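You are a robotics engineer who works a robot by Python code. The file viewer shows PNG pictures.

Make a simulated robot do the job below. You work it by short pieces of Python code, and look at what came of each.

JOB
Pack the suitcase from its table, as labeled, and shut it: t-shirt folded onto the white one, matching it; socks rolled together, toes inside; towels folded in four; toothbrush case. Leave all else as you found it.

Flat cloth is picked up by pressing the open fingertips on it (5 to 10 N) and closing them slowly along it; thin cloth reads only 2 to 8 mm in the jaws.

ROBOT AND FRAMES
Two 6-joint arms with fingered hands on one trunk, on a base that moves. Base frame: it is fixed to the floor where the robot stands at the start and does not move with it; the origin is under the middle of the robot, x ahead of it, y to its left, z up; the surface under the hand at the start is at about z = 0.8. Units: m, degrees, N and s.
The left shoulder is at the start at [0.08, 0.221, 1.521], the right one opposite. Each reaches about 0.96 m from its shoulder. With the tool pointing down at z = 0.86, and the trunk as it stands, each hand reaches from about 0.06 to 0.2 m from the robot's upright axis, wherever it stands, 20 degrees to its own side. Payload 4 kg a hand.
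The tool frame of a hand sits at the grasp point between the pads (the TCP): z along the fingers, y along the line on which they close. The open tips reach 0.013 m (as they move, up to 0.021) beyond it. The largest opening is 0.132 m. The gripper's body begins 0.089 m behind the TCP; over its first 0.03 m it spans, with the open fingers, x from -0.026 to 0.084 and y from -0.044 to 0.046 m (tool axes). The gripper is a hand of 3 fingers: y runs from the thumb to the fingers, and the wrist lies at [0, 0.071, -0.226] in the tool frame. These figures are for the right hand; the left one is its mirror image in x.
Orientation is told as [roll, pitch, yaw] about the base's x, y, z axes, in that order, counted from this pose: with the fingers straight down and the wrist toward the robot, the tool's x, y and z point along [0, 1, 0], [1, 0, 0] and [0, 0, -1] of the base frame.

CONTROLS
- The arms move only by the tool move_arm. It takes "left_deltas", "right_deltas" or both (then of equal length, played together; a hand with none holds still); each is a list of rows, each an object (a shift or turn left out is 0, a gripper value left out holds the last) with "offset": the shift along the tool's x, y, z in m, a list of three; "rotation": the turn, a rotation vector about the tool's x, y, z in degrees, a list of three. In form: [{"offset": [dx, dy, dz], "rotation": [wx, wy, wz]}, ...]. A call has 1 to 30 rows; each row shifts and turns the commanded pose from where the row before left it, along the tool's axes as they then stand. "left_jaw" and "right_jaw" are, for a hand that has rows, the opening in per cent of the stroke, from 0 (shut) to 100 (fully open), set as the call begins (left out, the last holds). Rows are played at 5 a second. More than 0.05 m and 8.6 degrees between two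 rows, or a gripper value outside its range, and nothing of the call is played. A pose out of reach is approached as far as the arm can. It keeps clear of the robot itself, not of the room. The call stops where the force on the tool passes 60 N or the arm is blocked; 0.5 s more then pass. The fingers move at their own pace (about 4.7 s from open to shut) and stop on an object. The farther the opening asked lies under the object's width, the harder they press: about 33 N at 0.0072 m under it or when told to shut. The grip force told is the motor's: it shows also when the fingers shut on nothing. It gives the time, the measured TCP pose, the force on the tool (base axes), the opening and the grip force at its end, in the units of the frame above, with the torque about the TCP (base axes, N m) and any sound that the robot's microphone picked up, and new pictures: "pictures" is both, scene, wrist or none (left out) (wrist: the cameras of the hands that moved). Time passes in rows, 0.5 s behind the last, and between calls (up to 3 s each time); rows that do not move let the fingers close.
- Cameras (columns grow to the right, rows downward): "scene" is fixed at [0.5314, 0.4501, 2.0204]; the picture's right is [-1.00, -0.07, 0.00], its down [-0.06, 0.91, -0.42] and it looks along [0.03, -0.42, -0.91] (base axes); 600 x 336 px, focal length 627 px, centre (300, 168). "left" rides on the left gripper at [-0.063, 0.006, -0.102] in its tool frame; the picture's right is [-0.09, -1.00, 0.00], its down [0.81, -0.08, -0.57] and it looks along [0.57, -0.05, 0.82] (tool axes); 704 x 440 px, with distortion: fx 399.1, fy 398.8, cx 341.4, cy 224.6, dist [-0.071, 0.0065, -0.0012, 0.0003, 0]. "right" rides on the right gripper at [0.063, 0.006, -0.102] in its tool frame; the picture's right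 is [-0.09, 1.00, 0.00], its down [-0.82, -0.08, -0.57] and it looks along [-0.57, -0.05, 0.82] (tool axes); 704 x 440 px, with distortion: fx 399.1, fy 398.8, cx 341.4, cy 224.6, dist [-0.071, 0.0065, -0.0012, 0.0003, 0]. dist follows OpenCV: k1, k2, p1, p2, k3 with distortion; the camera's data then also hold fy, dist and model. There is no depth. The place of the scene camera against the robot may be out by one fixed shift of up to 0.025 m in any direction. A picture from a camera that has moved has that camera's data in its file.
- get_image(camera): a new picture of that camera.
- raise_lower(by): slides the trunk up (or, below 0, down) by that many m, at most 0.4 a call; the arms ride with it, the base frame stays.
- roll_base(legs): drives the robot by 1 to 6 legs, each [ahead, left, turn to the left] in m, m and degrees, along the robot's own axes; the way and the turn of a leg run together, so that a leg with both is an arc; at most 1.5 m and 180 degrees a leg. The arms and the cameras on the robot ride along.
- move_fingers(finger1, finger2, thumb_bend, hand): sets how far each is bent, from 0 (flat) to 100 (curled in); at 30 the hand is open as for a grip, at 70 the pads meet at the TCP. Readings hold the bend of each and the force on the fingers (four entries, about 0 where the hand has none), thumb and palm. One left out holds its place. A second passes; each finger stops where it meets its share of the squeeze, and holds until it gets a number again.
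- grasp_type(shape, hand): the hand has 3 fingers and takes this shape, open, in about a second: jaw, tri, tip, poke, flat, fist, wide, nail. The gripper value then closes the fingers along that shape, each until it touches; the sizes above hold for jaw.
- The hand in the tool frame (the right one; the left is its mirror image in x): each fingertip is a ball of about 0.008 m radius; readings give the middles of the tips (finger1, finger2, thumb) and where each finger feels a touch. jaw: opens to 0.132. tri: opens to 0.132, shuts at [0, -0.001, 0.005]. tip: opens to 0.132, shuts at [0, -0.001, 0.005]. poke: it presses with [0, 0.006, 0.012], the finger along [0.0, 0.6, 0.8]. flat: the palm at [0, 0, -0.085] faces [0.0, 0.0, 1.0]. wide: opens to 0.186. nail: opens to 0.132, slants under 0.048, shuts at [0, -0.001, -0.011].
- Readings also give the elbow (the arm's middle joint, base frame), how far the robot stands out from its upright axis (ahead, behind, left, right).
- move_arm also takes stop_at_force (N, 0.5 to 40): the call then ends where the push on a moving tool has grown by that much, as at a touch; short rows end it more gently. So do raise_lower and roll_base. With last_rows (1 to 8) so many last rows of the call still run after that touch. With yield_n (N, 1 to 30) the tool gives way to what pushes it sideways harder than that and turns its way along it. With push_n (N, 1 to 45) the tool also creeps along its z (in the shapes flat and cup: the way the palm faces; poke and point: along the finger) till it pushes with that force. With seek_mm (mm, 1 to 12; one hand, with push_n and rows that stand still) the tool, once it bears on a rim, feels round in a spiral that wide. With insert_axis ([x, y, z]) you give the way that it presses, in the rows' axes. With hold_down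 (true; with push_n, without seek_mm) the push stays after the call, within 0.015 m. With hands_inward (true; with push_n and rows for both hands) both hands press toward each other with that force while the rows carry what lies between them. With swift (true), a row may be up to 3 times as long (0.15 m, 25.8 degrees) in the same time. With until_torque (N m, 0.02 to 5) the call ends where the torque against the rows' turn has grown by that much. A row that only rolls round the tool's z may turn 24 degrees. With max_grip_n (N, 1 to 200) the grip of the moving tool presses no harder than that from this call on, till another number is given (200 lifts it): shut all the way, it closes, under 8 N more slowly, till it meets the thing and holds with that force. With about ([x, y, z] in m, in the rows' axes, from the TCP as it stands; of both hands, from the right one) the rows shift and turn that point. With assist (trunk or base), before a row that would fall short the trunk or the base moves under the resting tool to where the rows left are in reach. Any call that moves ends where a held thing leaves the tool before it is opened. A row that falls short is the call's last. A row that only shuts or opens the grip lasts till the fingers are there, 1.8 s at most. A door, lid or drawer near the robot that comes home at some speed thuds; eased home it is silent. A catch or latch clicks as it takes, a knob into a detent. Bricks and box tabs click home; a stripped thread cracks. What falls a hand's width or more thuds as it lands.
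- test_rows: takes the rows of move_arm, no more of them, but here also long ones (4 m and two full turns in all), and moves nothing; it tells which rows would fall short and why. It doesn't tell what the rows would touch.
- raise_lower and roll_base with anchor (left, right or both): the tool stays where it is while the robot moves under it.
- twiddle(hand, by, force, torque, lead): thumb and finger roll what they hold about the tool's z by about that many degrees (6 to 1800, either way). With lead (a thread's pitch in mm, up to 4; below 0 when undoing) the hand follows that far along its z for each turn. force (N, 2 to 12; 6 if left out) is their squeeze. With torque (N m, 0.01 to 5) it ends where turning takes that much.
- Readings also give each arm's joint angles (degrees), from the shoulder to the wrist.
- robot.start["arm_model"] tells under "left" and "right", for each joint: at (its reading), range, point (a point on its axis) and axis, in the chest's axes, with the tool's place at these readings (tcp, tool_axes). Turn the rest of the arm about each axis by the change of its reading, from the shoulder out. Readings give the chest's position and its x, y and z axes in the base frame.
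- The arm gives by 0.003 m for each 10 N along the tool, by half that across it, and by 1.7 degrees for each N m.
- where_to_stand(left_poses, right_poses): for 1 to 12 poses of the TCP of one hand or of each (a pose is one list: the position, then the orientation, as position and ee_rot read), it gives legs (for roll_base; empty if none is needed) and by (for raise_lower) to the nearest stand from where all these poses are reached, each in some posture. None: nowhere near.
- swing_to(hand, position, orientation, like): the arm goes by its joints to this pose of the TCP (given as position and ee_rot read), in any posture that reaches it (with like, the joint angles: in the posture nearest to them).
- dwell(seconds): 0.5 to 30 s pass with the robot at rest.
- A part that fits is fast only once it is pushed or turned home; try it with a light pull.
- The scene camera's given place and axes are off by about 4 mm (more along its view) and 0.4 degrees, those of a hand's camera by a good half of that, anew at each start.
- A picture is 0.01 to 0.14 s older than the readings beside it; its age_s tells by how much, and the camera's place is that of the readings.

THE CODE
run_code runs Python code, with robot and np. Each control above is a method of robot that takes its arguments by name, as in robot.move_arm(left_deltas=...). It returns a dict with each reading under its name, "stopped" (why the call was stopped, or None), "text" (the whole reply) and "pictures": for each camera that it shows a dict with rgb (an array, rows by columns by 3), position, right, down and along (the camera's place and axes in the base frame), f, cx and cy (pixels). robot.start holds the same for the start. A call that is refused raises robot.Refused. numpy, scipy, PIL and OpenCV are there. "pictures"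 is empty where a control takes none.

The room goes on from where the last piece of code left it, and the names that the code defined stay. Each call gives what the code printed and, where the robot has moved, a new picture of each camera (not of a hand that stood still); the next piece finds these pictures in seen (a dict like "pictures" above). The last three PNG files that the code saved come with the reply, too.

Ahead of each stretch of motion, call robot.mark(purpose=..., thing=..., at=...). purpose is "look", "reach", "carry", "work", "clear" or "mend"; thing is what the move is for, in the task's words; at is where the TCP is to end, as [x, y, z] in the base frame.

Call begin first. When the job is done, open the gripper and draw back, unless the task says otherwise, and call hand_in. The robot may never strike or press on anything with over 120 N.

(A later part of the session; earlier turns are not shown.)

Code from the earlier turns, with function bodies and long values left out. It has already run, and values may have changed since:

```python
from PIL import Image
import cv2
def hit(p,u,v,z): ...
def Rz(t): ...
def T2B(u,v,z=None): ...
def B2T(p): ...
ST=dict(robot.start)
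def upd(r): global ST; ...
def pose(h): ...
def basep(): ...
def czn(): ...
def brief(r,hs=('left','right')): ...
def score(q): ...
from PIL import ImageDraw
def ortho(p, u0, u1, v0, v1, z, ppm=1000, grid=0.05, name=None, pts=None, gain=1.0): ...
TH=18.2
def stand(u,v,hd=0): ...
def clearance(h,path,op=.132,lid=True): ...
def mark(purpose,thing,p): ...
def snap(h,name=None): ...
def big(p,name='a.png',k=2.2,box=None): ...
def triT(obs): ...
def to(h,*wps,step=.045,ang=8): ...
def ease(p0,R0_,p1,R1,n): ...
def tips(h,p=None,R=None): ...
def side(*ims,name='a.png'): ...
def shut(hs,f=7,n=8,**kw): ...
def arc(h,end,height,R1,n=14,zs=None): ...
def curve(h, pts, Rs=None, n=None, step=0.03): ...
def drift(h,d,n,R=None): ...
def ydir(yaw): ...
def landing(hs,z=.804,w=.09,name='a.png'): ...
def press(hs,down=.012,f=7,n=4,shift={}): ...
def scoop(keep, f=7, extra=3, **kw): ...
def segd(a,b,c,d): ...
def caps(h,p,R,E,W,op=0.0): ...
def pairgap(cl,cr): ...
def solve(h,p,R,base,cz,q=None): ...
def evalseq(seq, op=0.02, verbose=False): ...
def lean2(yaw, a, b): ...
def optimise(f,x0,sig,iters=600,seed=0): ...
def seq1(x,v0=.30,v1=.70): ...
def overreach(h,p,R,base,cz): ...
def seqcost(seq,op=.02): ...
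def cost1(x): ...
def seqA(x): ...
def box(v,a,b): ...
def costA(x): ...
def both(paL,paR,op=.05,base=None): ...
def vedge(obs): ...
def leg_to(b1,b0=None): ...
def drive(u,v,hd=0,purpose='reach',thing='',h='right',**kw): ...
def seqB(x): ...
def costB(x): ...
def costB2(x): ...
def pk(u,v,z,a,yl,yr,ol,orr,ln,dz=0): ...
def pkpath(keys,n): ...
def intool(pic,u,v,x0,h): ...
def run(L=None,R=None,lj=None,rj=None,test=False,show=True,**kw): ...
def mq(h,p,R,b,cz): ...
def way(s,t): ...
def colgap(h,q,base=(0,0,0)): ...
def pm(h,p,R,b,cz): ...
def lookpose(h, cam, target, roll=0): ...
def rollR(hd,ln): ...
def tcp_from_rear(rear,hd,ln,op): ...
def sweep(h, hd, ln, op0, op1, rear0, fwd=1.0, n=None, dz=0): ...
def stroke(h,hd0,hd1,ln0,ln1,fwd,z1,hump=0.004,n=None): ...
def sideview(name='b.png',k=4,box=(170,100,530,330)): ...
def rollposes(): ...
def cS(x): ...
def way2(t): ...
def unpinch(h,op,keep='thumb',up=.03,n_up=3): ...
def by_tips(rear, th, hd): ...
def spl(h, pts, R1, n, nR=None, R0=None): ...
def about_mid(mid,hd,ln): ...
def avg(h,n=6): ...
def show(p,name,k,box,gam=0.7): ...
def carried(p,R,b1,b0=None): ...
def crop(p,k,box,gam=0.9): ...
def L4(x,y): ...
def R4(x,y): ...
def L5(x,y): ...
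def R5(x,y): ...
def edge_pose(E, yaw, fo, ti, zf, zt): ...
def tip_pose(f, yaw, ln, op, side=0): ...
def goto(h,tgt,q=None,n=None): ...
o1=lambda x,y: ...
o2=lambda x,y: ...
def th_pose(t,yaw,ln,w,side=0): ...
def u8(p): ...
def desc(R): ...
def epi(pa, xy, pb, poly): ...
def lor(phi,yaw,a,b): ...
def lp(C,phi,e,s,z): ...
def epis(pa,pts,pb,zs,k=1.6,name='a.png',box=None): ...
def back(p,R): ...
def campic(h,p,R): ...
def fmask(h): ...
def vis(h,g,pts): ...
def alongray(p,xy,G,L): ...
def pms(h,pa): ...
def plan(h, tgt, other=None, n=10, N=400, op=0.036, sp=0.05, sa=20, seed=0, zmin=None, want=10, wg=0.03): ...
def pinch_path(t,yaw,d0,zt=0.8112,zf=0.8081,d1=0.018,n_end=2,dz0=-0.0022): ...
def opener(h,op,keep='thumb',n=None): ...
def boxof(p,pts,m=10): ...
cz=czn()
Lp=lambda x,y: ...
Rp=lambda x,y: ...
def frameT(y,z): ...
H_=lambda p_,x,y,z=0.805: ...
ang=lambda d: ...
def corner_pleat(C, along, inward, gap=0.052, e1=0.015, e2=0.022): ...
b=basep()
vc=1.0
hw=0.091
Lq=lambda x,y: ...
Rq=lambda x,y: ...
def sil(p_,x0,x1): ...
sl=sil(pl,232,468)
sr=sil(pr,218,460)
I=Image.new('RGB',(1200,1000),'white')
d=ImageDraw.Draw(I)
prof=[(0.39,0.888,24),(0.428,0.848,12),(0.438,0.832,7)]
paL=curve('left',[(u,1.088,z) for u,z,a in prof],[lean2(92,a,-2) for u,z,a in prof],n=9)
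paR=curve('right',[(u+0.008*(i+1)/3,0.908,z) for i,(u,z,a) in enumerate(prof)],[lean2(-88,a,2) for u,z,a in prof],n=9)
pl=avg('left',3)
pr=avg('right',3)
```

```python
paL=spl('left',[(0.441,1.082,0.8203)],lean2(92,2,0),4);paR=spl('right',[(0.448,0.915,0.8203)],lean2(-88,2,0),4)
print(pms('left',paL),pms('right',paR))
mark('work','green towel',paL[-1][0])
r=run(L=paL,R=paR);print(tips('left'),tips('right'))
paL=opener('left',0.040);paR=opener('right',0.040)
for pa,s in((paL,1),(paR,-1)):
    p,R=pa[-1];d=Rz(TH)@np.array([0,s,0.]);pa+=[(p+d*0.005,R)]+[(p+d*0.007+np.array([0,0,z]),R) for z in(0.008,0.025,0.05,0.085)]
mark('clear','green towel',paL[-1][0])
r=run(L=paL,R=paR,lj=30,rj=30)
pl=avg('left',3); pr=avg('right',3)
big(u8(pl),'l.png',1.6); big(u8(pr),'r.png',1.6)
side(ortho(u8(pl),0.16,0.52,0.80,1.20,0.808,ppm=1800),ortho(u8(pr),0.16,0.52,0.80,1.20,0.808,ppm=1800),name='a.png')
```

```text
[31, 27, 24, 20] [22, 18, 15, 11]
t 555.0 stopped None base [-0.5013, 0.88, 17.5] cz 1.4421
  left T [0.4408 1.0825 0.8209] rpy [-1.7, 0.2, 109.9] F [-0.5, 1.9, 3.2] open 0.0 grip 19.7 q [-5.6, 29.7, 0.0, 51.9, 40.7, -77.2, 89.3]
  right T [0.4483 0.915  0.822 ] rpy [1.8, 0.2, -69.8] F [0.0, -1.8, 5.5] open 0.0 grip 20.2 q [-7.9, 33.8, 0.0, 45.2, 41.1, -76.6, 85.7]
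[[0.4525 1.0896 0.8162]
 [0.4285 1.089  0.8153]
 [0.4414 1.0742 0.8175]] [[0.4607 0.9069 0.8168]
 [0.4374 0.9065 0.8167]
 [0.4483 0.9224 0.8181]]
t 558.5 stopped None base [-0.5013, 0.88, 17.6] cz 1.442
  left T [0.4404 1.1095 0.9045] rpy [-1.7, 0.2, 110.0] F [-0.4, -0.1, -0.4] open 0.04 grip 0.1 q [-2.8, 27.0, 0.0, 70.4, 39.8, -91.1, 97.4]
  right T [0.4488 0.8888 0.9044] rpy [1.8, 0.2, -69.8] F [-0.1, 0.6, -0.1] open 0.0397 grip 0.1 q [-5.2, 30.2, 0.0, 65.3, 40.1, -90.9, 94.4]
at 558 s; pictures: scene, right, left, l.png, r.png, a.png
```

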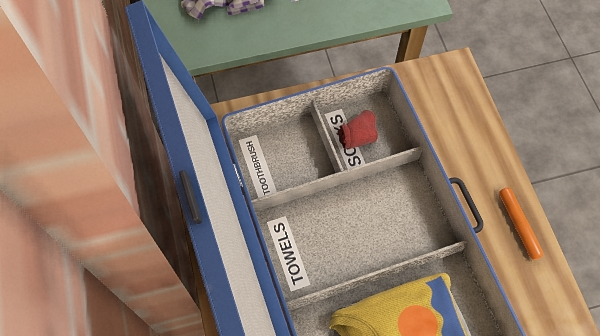

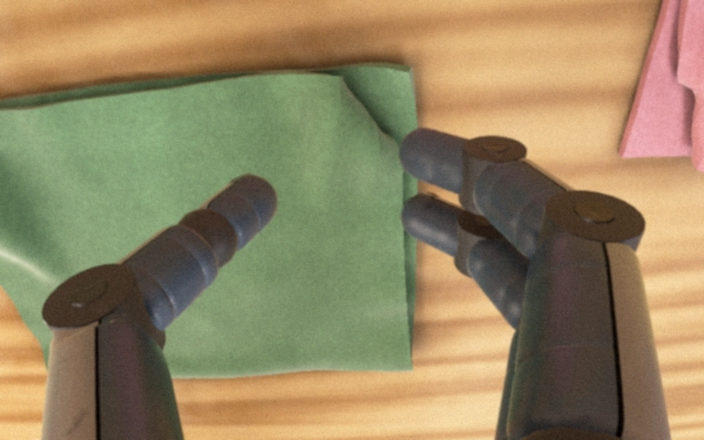

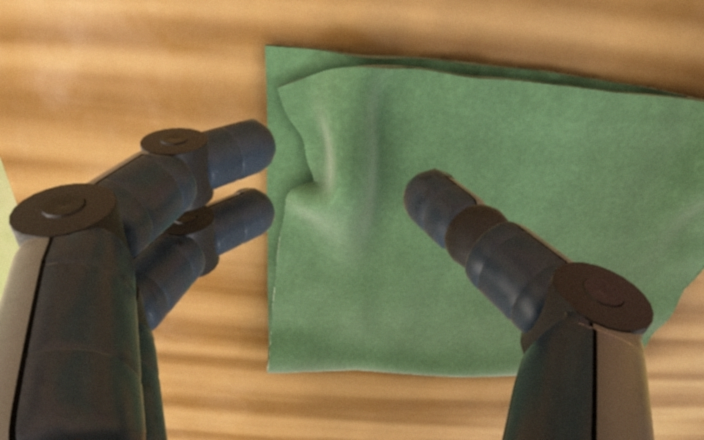

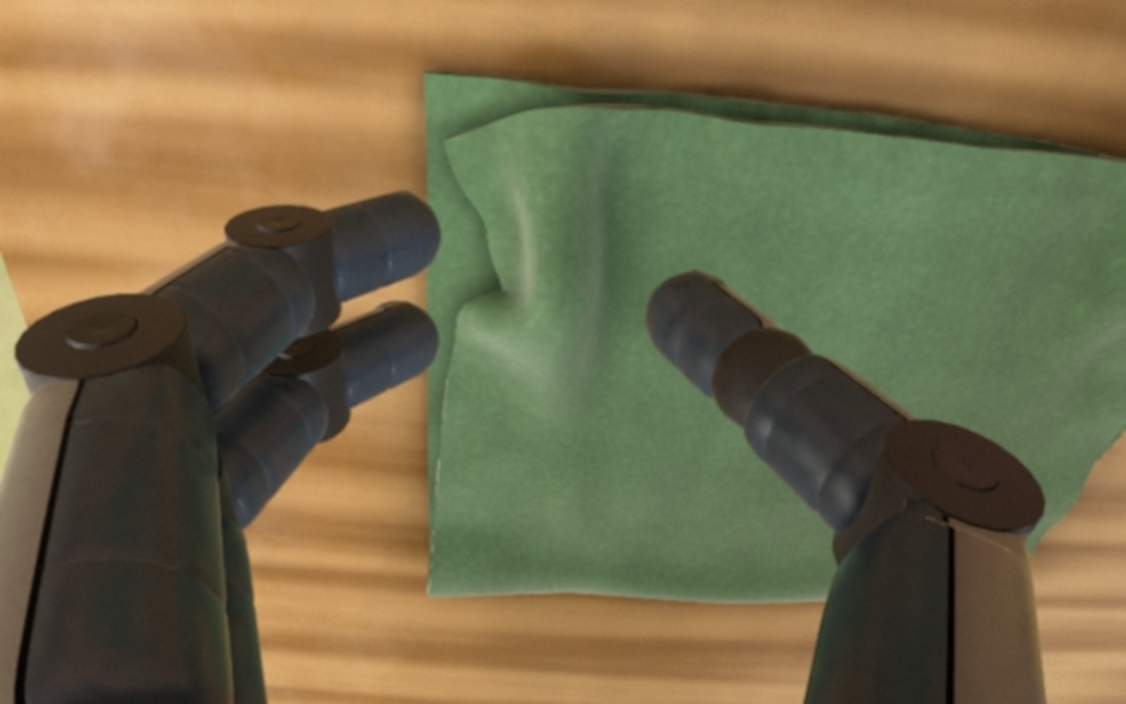

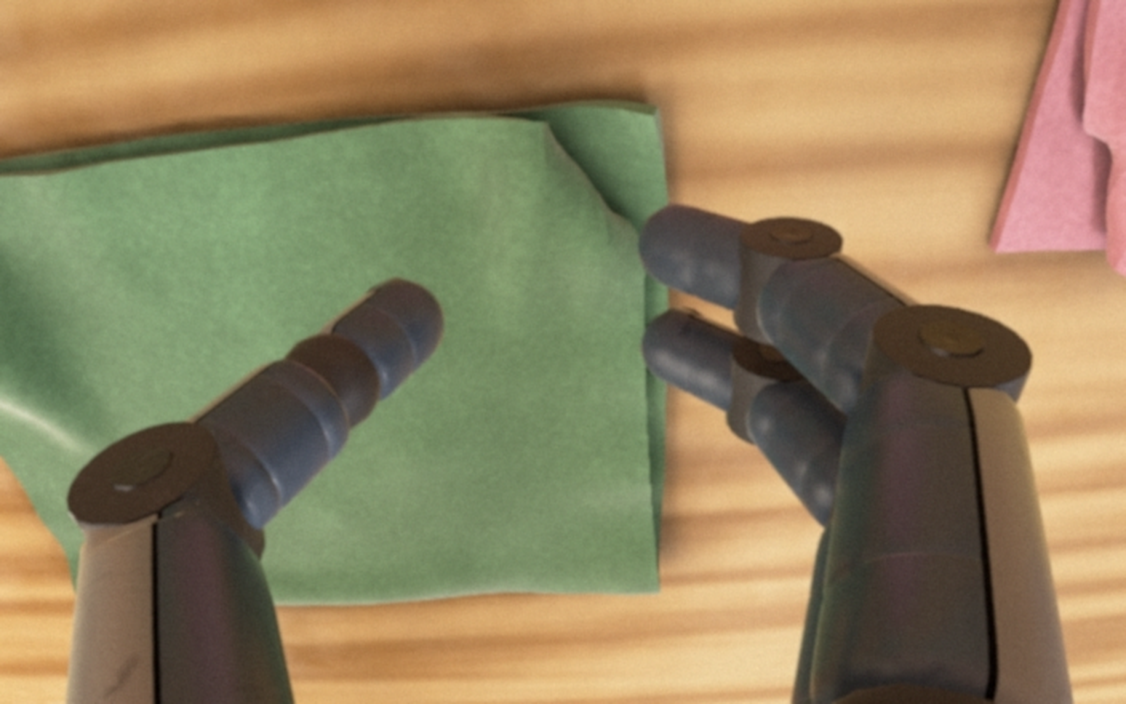

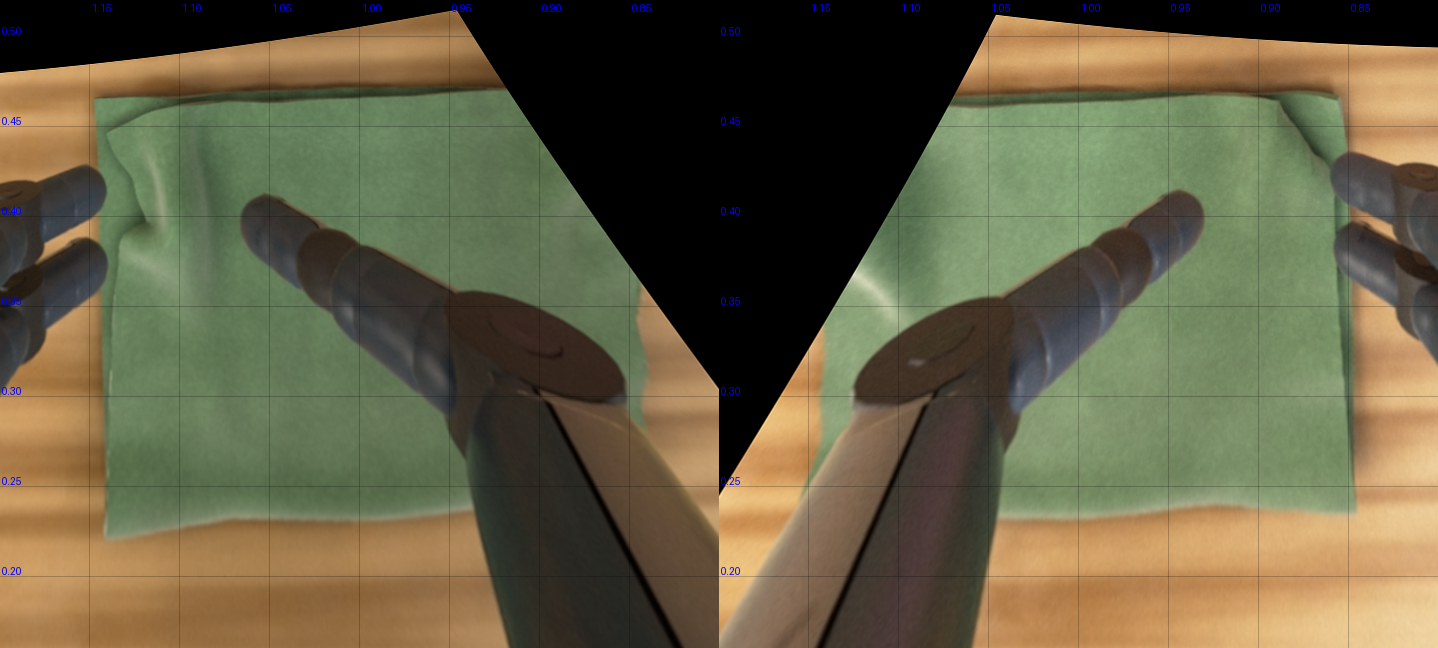

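```python
def flat_pose(u,v,yaw,z=0.8165): R=lean2(yaw,0,0);return T2B(u,v,z)-R@np.array([0,0,.0045]),R
gL=flat_pose(0.277,0.9885,92,0.822);gR=flat_pose(0.440,0.9955,-88,0.8165)
print(pm('left',*gL,b,cz),pm('right',*gR,b,cz),both([gL],[gR],0.054))
paL=spl('left',[(0.33,1.065,0.895),B2T(gL[0])+[0.002,0.006,0.03],B2T(gL[0])+[0,0,0.004]],gL[1],11)
paR=spl('right',[(0.447,0.93,0.89),B2T(gR[0])+[0,-0.008,0.028],B2T(gR[0])+[0,0,0.003]],gR[1],11)
print(pms('left',paL),pms('right',paR),both(paL,paR,0.054))
print(run(L=paL,R=paR,test=True))
```

```text
37.496154575987944 3.6731519456892405 [0.033]
[23, 22, 21, 22, 23, 26, 28, 31, 33, 35, 36] [25, 26, 28, 30, 27, 23, 19, 15, 11, 8, 4] [0.056, 0.054, 0.062, 0.076, 0.063, 0.046, 0.034, 0.029, 0.03, 0.031, 0.032]
every row is in reach
True
at 558 s; pictures: scene
```

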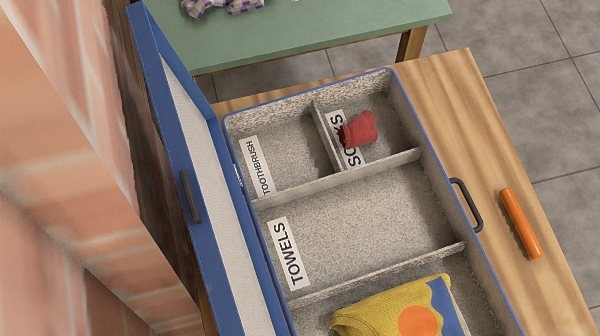

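```python
mark('reach','green towel',gR[0])
r=upd(robot.raise_lower(by=-0.04));cz=czn()
paL=spl('left',[(0.33,1.065,0.865),B2T(gL[0])+[0.003,0.008,0.025],B2T(gL[0])+[0,0,0.003]],gL[1],11)
paR=spl('right',[(0.447,0.93,0.86),B2T(gR[0])+[0,-0.010,0.022],B2T(gR[0])+[0,0,0.003]],gR[1],11)
print(pms('left',paL),pms('right',paR),both(paL,paR,0.054))
assert min(both(paL,paR,0.054))>0.02
r=run(L=paL,R=paR,lj=41,rj=41)
r=press(['left','right'],down=0.004,f=8,n=4);print(tips('left'),tips('right'))
pl=avg('left',3); pr=avg('right',3)
big(u8(pl),'l.png',1.3); big(u8(pr),'r.png',1.3)
```

```text
[22, 21, 21, 21, 22, 23, 24, 26, 28, 30, 31] [25, 26, 27, 28, 29, 30, 28, 26, 23, 20, 17] [0.057, 0.055, 0.061, 0.074, 0.066, 0.049, 0.037, 0.03, 0.03, 0.031, 0.033]
t 562.3 stopped None base [-0.5013, 0.88, 17.6] cz 1.4017
  left T [0.2767 0.988  0.8285] rpy [-0.2, -0.2, 110.4] F [0.5, -0.1, -0.8] open 0.0536 grip 0.0 q [-21.1, 5.8, 0.0, 94.4, 36.1, -83.0, 114.6]
  right T [0.4396 0.995  0.8236] rpy [0.3, 0.0, -69.8] F [0.3, 0.6, 1.0] open 0.0539 grip 0.1 q [-15.9, 34.5, 0.0, 51.3, 39.6, -77.8, 97.4]
t 563.6 stopped None base [-0.5013, 0.8799, 17.6] cz 1.4019
  left T [0.2765 0.9879 0.819 ] rpy [-0.4, -0.2, 110.5] F [-1.8, 0.9, 9.3] open 0.0536 grip 0.1 q [-21.1, 5.9, 0.0, 92.6, 36.1, -81.5, 113.6]
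  right T [0.4398 0.9952 0.8196] rpy [0.2, -0.2, -69.9] F [-0.5, -1.2, 9.6] open 0.0539 grip 0.0 q [-15.9, 35.3, 0.0, 48.9, 39.7, -76.8, 96.6]
[[0.287  1.0232 0.814 ]
 [0.2634 1.0228 0.8135]
 [0.2779 0.9532 0.8146]] [[0.4531 0.9611 0.8151]
 [0.4292 0.9601 0.8147]
 [0.439  1.0317 0.8156]]
at 564 s; pictures: scene, right, left, l.png, r.png
```

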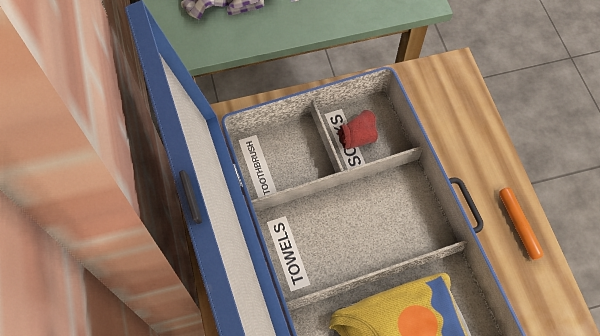

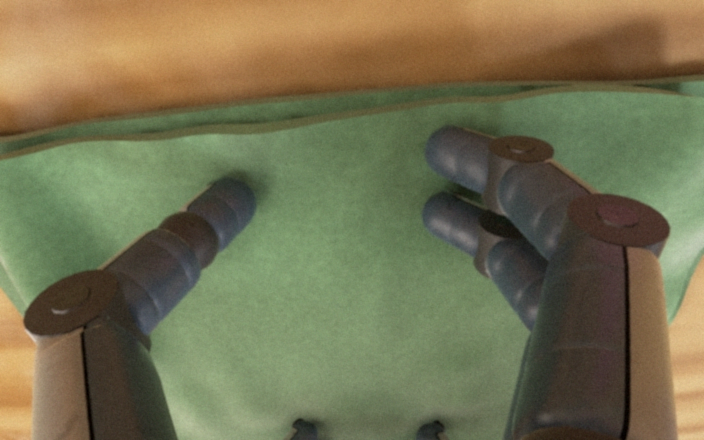

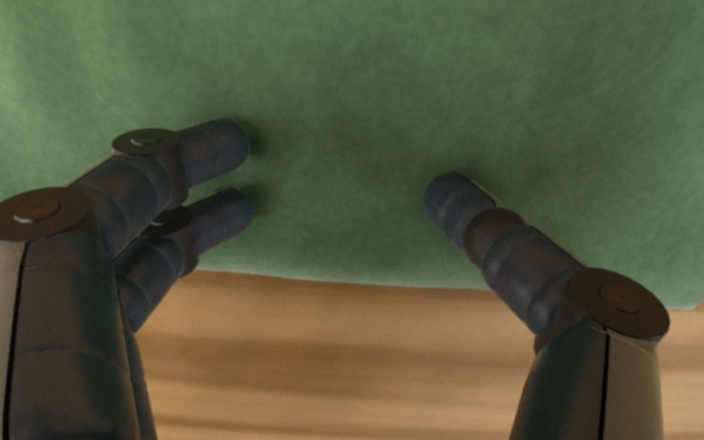

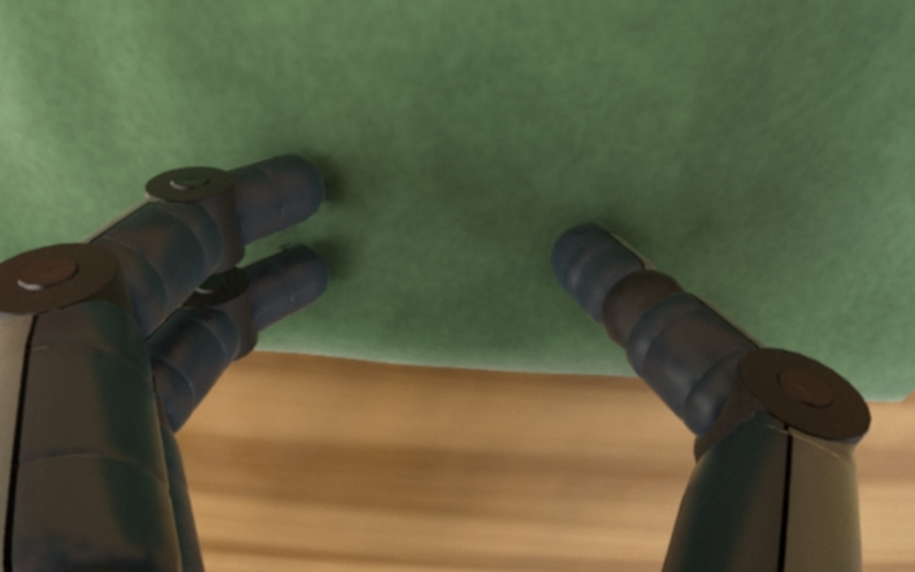

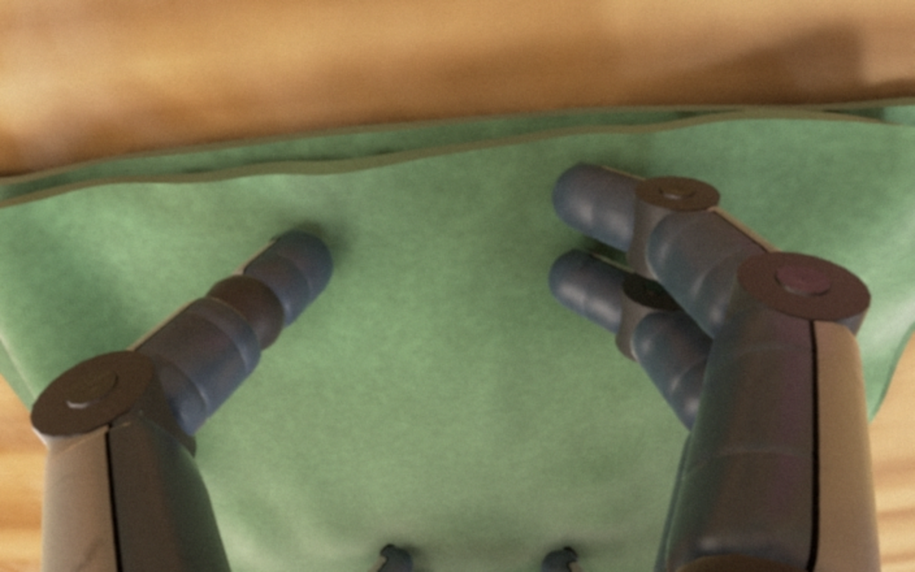

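```python
mark('reach','green towel',pose('right')[0])
r=scoop({'left':None,'right':None},f=8,extra=2)
pl=avg('left',3); pr=avg('right',3)
big(u8(pl),'l.png',1.3); big(u8(pr),'r.png',1.6)
```

```text
t 569.3 stopped None base [-0.5013, 0.88, 17.6] cz 1.4017
  left T [0.2776 0.988  0.8187] rpy [-0.5, -0.1, 110.4] F [1.0, 2.5, 8.0] open 0.0133 grip 19.6 q [-21.0, 5.9, 0.0, 92.6, 36.2, -81.4, 113.4]
  right T [0.4399 0.9958 0.8204] rpy [0.0, -0.1, -69.9] F [-1.0, -0.4, 8.6] open 0.0105 grip 19.9 q [-15.9, 35.3, 0.0, 49.1, 39.8, -77.0, 96.8]
   [[-0.012, 0.0105, 0.0035], [0.0115, 0.0104, 0.0036], [0.0004, -0.0125, 0.0018]]
   [[0.0122, 0.0139, 0.0034], [-0.0128, 0.0138, 0.005], [0.0002, -0.0083, 0.0023]]
at 569 s; pictures: scene, right, left, l.png, r.png
```

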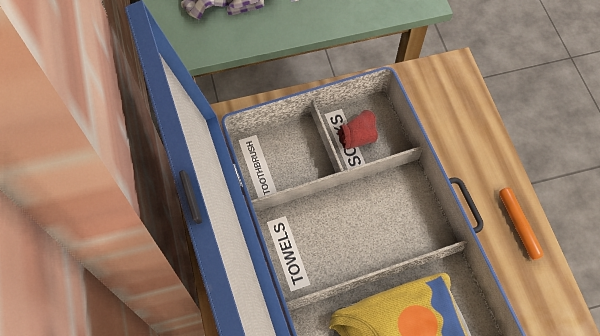

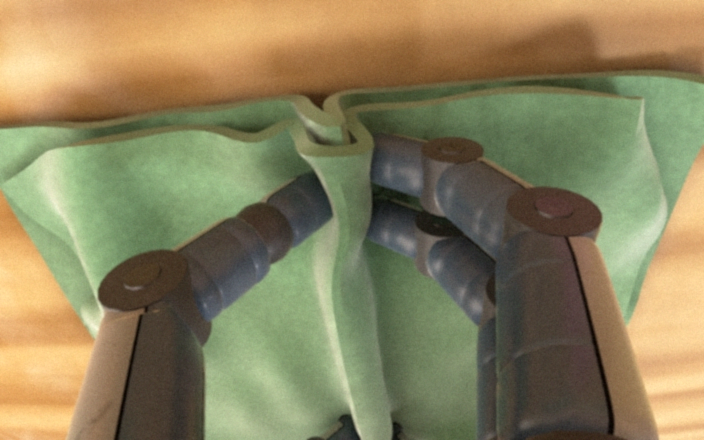

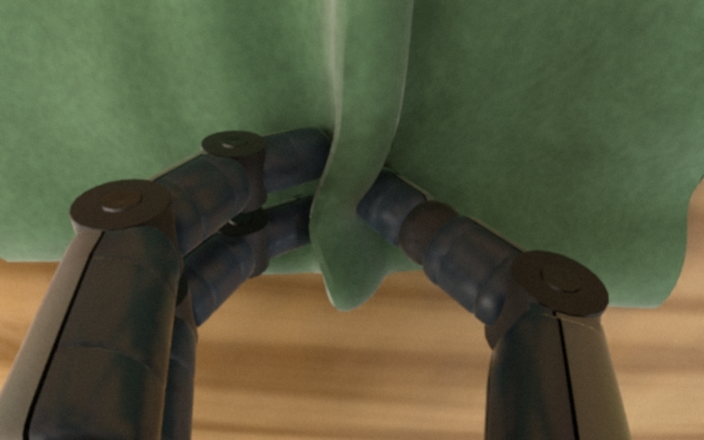

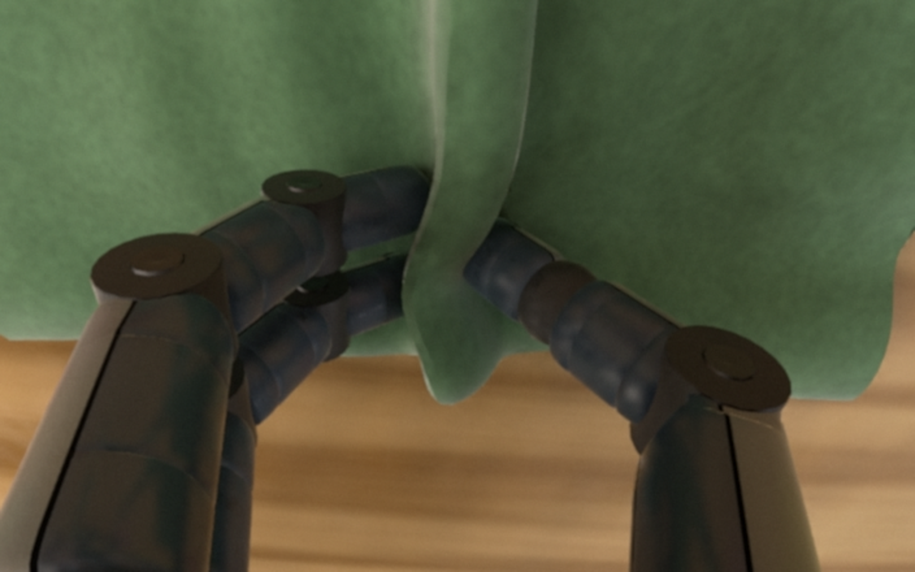

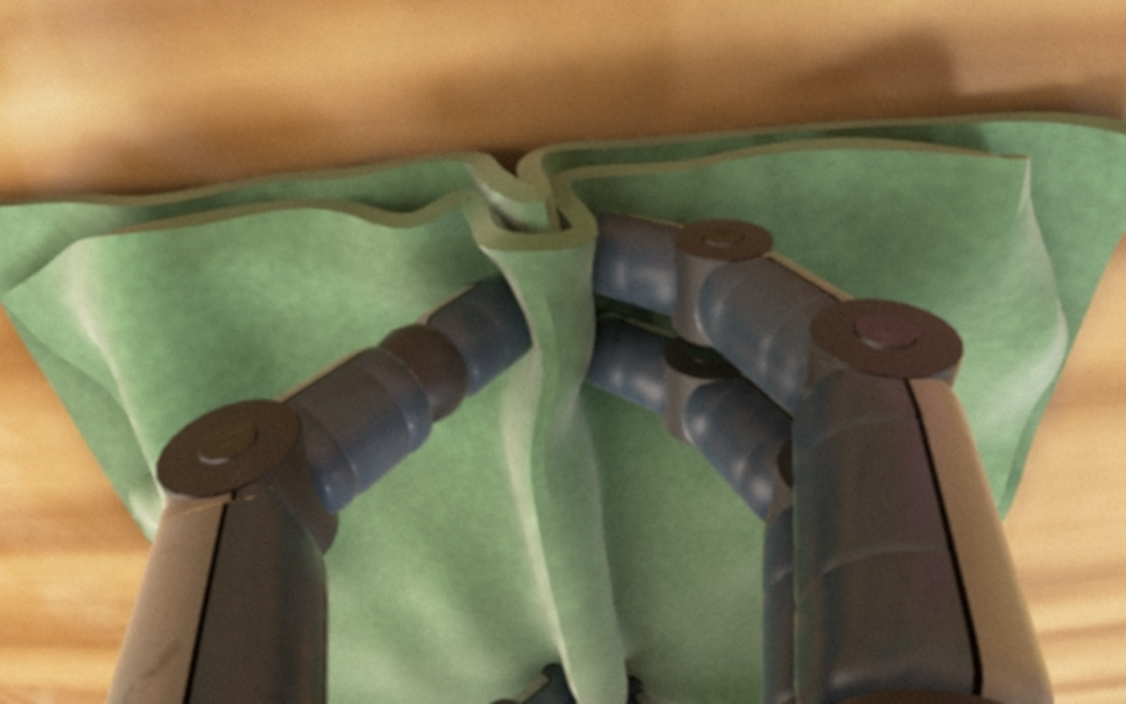

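```python
ql=B2T(pose('left')[0]);qr=B2T(pose('right')[0])
paL=spl('left',[ql+[0,0,0.05],ql+[0.012,0,0.24]],lean2(92,8,0),12);paR=spl('right',[qr+[0.001,0,0.05],[qr[0]+0.014,qr[1],ql[2]+0.24]],lean2(-88,8,0),12)
print(pms('left',paL),pms('right',paR),both(paL,paR,0.012))
```

```text
[32, 31, 30, 28, 27, 24, 22, 19, 16, 13, 10, 6] [21, 25, 30, 32, 30, 28, 25, 23, 21, 18, 16, 13] [0.035, 0.034, 0.033, 0.033, 0.029, 0.024, 0.02, 0.016, 0.012, 0.009, 0.007, 0.006]
at 569 s; pictures: none, as the robot has not moved
```

```python
paL=spl('left',[ql+[0,0,0.062]],lean2(92,0,-4),5);paR=spl('right',[[qr[0]+0.002,qr[1],ql[2]+0.062]],lean2(-88,0,4),5)
print(pms('left',paL),pms('right',paR),both(paL,paR,0.012))
mark('carry','green towel',paR[-1][0]+[0,0,0.175])
r=run(L=paL,R=paR)
r=upd(robot.raise_lower(by=0.175));brief(r);cz=czn();print(ST['left_fingertips'],ST['right_fingertips'])
pl=snap('left'); pr=snap('right')
big(u8(pl),'l.png',1.3); big(u8(pr),'r.png',1.6)
```

```text
[32, 30, 29, 27, 26] [20, 23, 27, 30, 30] [0.036, 0.036, 0.037, 0.038, 0.039]
t 570.9 stopped None base [-0.5013, 0.88, 17.6] cz 1.4017
  left T [0.2776 0.9885 0.8767] rpy [0.5, 4.0, 110.2] F [2.4, 0.9, -1.0] open 0.0127 grip 20.8 q [-18.7, 6.2, 0.0, 101.0, 40.5, -88.8, 117.2]
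  right T [0.4413 0.9951 0.877 ] rpy [-0.1, 3.9, -69.7] F [-1.3, -0.3, -0.3] open 0.0102 grip 20.1 q [-14.3, 33.2, 0.0, 61.5, 42.9, -85.2, 101.7]
t 573.7 stopped None base [-0.5013, 0.88, 17.6] cz 1.5764
  left T [0.2778 0.9882 1.0512] rpy [0.6, 4.0, 110.2] F [0.8, 0.0, -0.9] open 0.0127 grip 19.5 q [-18.8, 6.2, 0.0, 101.0, 40.5, -88.7, 117.3]
  right T [0.4411 0.9949 1.0516] rpy [-0.1, 3.9, -69.7] F [-0.9, 0.1, -0.3] open 0.0102 grip 20.6 q [-14.3, 33.1, 0.0, 61.7, 42.9, -85.3, 101.7]
[[-0.012, 0.0105, 0.0035], [0.0122, 0.0096, 0.0045], [0.0004, -0.0125, 0.0018]] [[0.0124, 0.0145, 0.0045], [-0.0128, 0.0138, 0.005], [0.0002, -0.0083, 0.0023]]
at 574 s; pictures: scene, right, left, l.png, r.png
```

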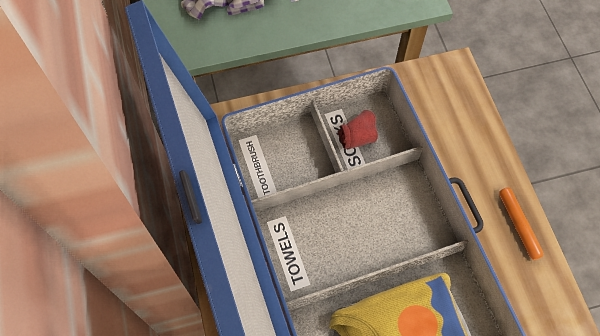

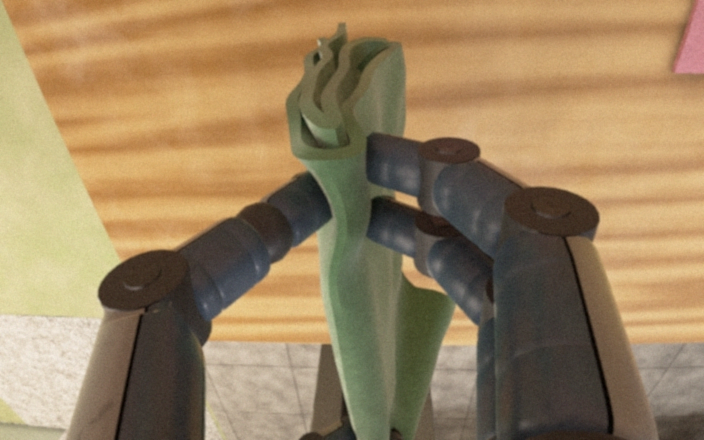

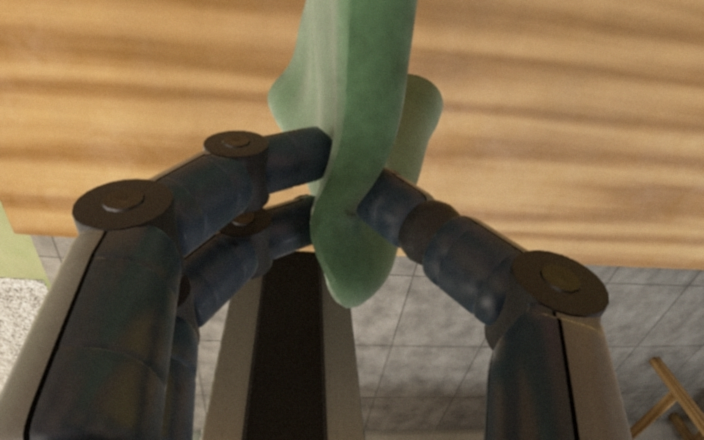

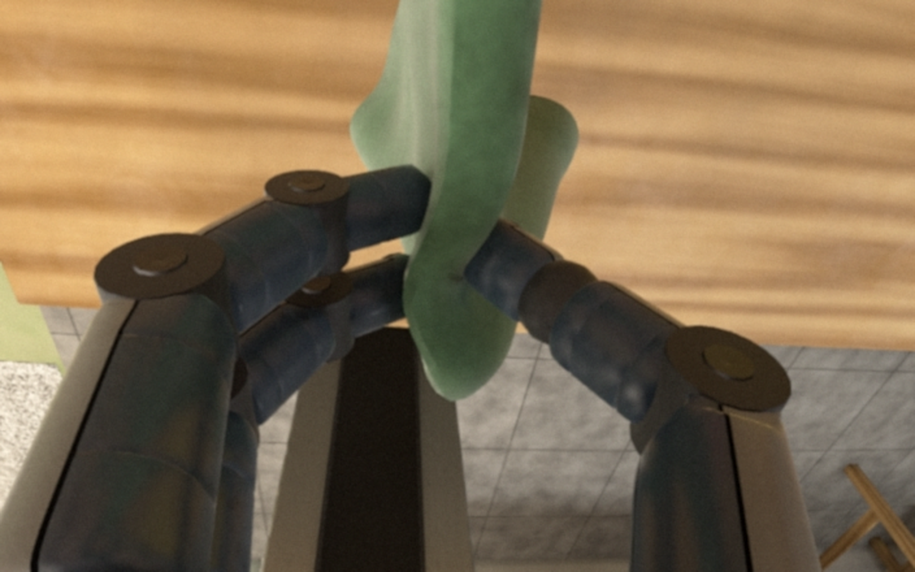

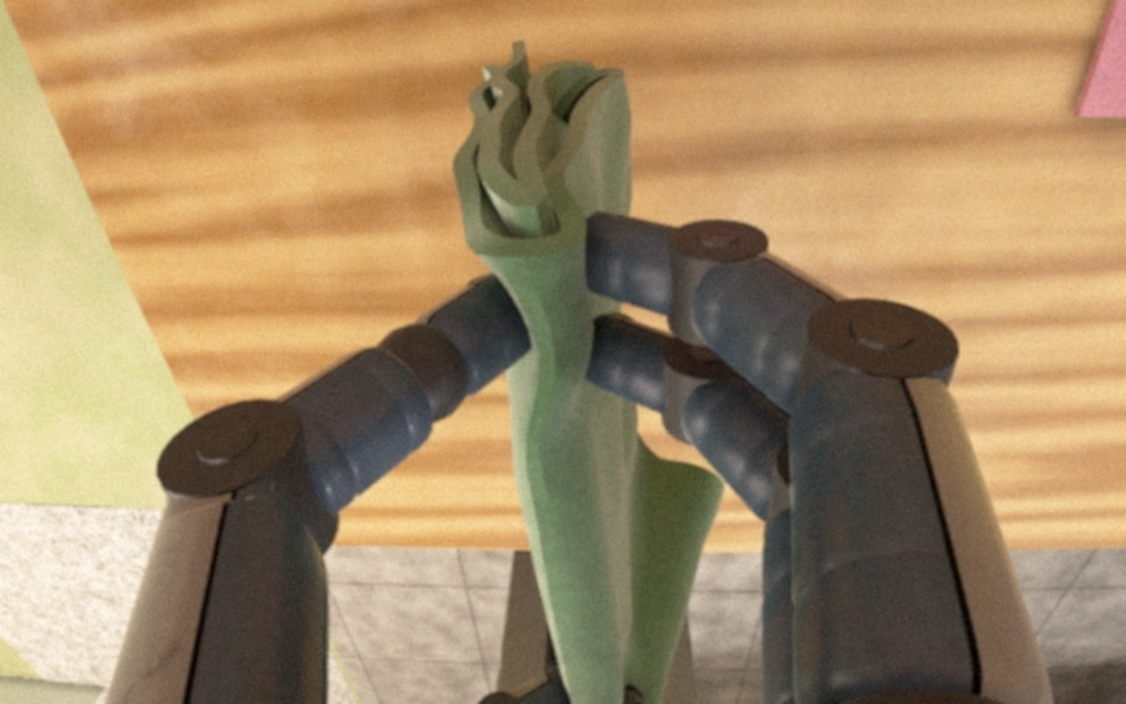

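```python
pl=snap('left'); pr=snap('right')
print(triT([(pl,574/1.3,118/1.3),(pr,720/1.6,482/1.6)]))
for z in(0.91,0.925): print(B2T(hit(pl,352/1.3,130/1.3,z)).round(3),B2T(hit(pl,574/1.3,118/1.3,z)).round(3),[B2T(hit(pr,x/1.6,y/1.6,z)).round(3) for x,y in((518,43),(486,68),(560,63),(622,72))])
b0=basep();bm=stand(-0.20,0.24,0);b1=stand(-0.13,0.12,-8)
for bb in(bm,b1): print([B2T(carried(*pose(h),bb)[0]).round(3) for h in('left','right')],clearance('right',[carried(*pose('right'),bb)],0.012))
for c_ in(1.5764,1.47,1.40):
    print(c_)
    for v,z in[(-0.19,1.05),(-0.19,0.94),(-0.08,0.84)]:
        gl=(T2B(0.315,v-0.007,z),lean2(94.7,0,-4));gr=(T2B(0.478,v+0.007,z),lean2(-85.3,0,4))
        print('  ',v,z,int(pm('left',*gl,b1,c_)),int(pm('right',*gr,b1,c_)),clearance('right',[gr],0.02))
    print('   pink',int(pm('left',*flat_pose(0.48,0.594,90),b1,c_)))
```

```text
(array([0.2854, 0.9291, 0.9447]), [0.0021, 0.0021])
[0.259 1.019 0.91 ] [0.275 0.914 0.91 ] [array([0.468, 1.013, 0.91 ]), array([0.461, 1.025, 0.91 ]), array([0.461, 0.999, 0.91 ]), array([0.457, 0.977, 0.91 ])]
[0.264 1.018 0.925] [0.28  0.92  0.925] [array([0.471, 1.011, 0.925]), array([0.463, 1.023, 0.925]), array([0.464, 0.998, 0.925]), array([0.46 , 0.977, 0.925])]
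[array([0.279, 0.241, 1.051]), array([0.442, 0.249, 1.052])] {'wall': 0.237, 'lid': 0.119, 'case': 0.147, 'table': 0.237}
[array([0.345, 0.054, 1.051]), array([0.507, 0.04 , 1.052])] {'wall': 0.174, 'lid': 0.074, 'case': 0.147, 'table': 0.237}
1.5764
   -0.19 1.05 29 8 {'wall': 0.232, 'lid': 0.118, 'case': 0.145, 'table': 0.235}
   -0.19 0.94 15 -3 {'wall': 0.232, 'lid': 0.097, 'case': 0.035, 'table': 0.125}
   -0.08 0.84 11 -48 {'wall': 0.202, 'lid': 0.07, 'case': -0.02, 'table': 0.025}
   pink -59
1.47
   -0.19 1.05 22 -2 {'wall': 0.232, 'lid': 0.118, 'case': 0.145, 'table': 0.235}
   -0.19 0.94 29 9 {'wall': 0.232, 'lid': 0.097, 'case': 0.035, 'table': 0.125}
   -0.08 0.84 41 8 {'wall': 0.202, 'lid': 0.07, 'case': -0.02, 'table': 0.025}
   pink -39
1.4
   -0.19 1.05 18 -8 {'wall': 0.232, 'lid': 0.118, 'case': 0.145, 'table': 0.235}
   -0.19 0.94 24 1 {'wall': 0.232, 'lid': 0.097, 'case': 0.035, 'table': 0.125}
   -0.08 0.84 36 18 {'wall': 0.202, 'lid': 0.07, 'case': -0.02, 'table': 0.025}
   pink 9
at 577 s; pictures: none, as the robot has not moved
```

```python
bm=stand(-0.20,0.22,0);b1=stand(-0.125,0.11,-8)
mark('carry','green towel',carried(*pose('right'),b1)[0])
r=upd(robot.roll_base(legs=[leg_to(bm),leg_to(b1,bm)]));brief(r);b=basep();cz=czn();print(B2T([*b[:2],0]),b[2]-TH)
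print(ST['left_fingertips'],ST['right_fingertips'])
pl=avg('left',2); pr=avg('right',2)
big(u8(pl),'l.png',1.6); big(u8(pr),'r.png',1.6)
```

```text
t 582.8 stopped None base [-0.1439, 0.0579, 10.8] cz 1.5764
  left T [0.3563 0.0416 1.0523] rpy [0.5, 4.1, 103.3] F [1.4, 1.0, -1.0] open 0.0127 grip 19.7 q [-18.8, 6.2, 0.0, 101.1, 40.5, -88.8, 117.4]
  right T [0.5193 0.0291 1.0526] rpy [0.0, 3.8, -76.5] F [-0.4, -0.1, -0.4] open 0.0102 grip 20.0 q [-14.3, 33.1, 0.0, 61.7, 42.9, -85.3, 101.7]
[-0.1186  0.0999  0.    ] -7.399999999999999
[[-0.012, 0.0105, 0.0035], [0.0122, 0.0096, 0.0045], [0.0004, -0.0125, 0.0018]] [[0.0124, 0.0145, 0.0045], [-0.0128, 0.0138, 0.005], [0.0002, -0.0083, 0.0023]]
at 584 s; pictures: scene, right, left, l.png, r.png
```

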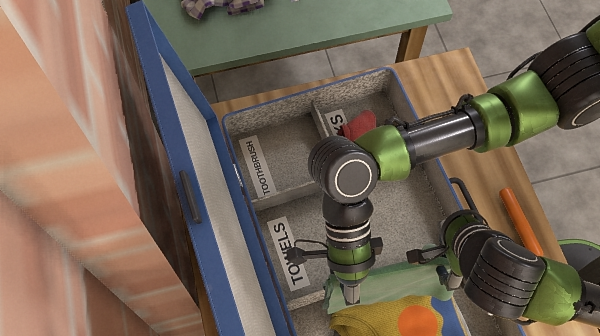

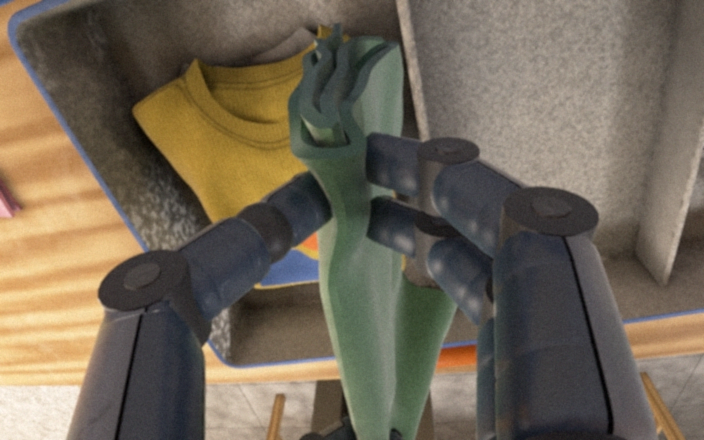

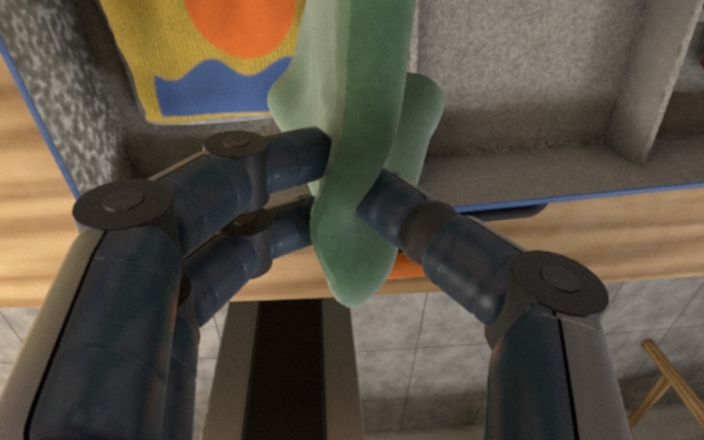

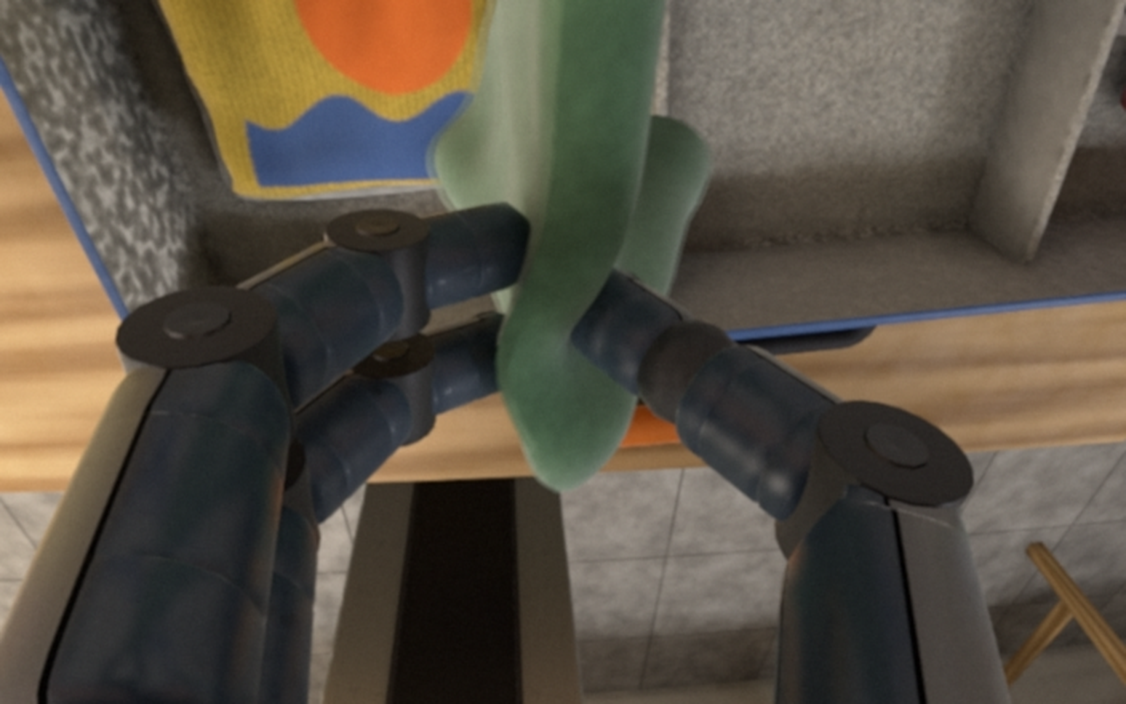

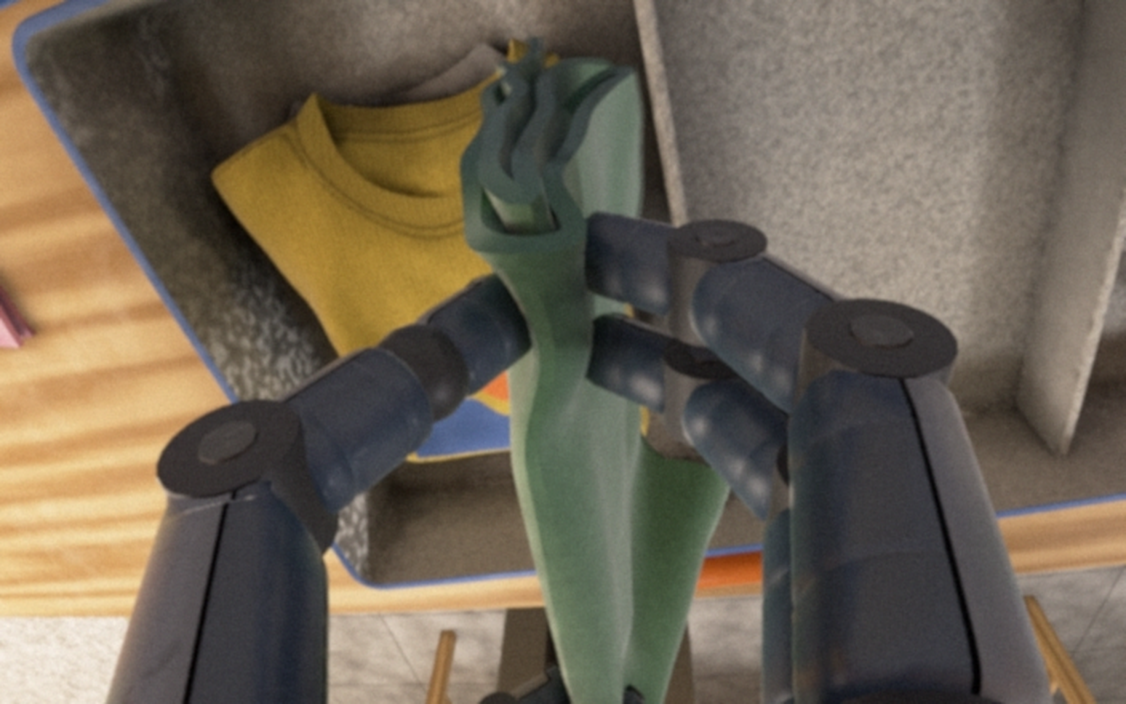

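```python
t_=lambda a,b_:triT([(pl,a[0]/1.6,a[1]/1.6),(pr,b_[0]/1.6,b_[1]/1.6)])
print('div top front',t_((1032,262),(1064,455)),'div foot',t_((970,228),(1018,405)))
for nm,p_,xy,z in[('rdiv top',pl,(1124,5),0.858),('rdiv top',pl,(1032,262),0.858),('rdiv foot',pl,(970,228),0.806),('rdiv foot',pl,(1045,2),0.806),('rdiv foot',pr,(1083,5),0.806),('rdiv foot',pr,(1040,300),0.806),
   ('front foot',pl,(700,248),0.806),('front foot',pl,(850,238),0.806),('rim',pl,(800,328),0.892),('ldiv top',pl,(662,100),0.858),('ldiv top',pr,(645,5),0.858),('ldiv top',pr,(678,210),0.858),('ldiv r.edge',pr,(654,5),0.858),('ldiv r.edge',pr,(686,210),0.858),('ldiv r.edge',pl,(668,100),0.858)]:
    print(nm,B2T(hit(p_,xy[0]/1.6,xy[1]/1.6,z)).round(3))
sc=avg('scene',6);ortho(u8(sc),0.2,0.68,-0.45,0.05,0.808,ppm=2000,name='a.png')
```

```text
div top front (array([ 0.274 , -0.2352,  0.8709]), [0.0027, 0.0027]) div foot (array([ 0.2686, -0.236 ,  0.8164]), [0.0024, 0.0024])
rdiv top [ 0.398 -0.239  0.858]
rdiv top [ 0.266 -0.252  0.858]
rdiv foot [ 0.263 -0.248  0.806]
rdiv foot [ 0.393 -0.241  0.806]
rdiv foot [ 0.514 -0.217  0.806]
rdiv foot [ 0.346 -0.234  0.806]
front foot [ 0.251 -0.073  0.806]
front foot [ 0.256 -0.168  0.806]
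rim [ 0.248 -0.102  0.892]
ldiv top [ 0.351 -0.027  0.858]
ldiv top [ 0.548 -0.005  0.858]
ldiv top [ 0.456 -0.012  0.858]
ldiv r.edge [ 0.548 -0.009  0.858]
ldiv r.edge [ 0.456 -0.016  0.858]
ldiv r.edge [ 0.351 -0.029  0.858]
at 584 s; pictures: a.png
```

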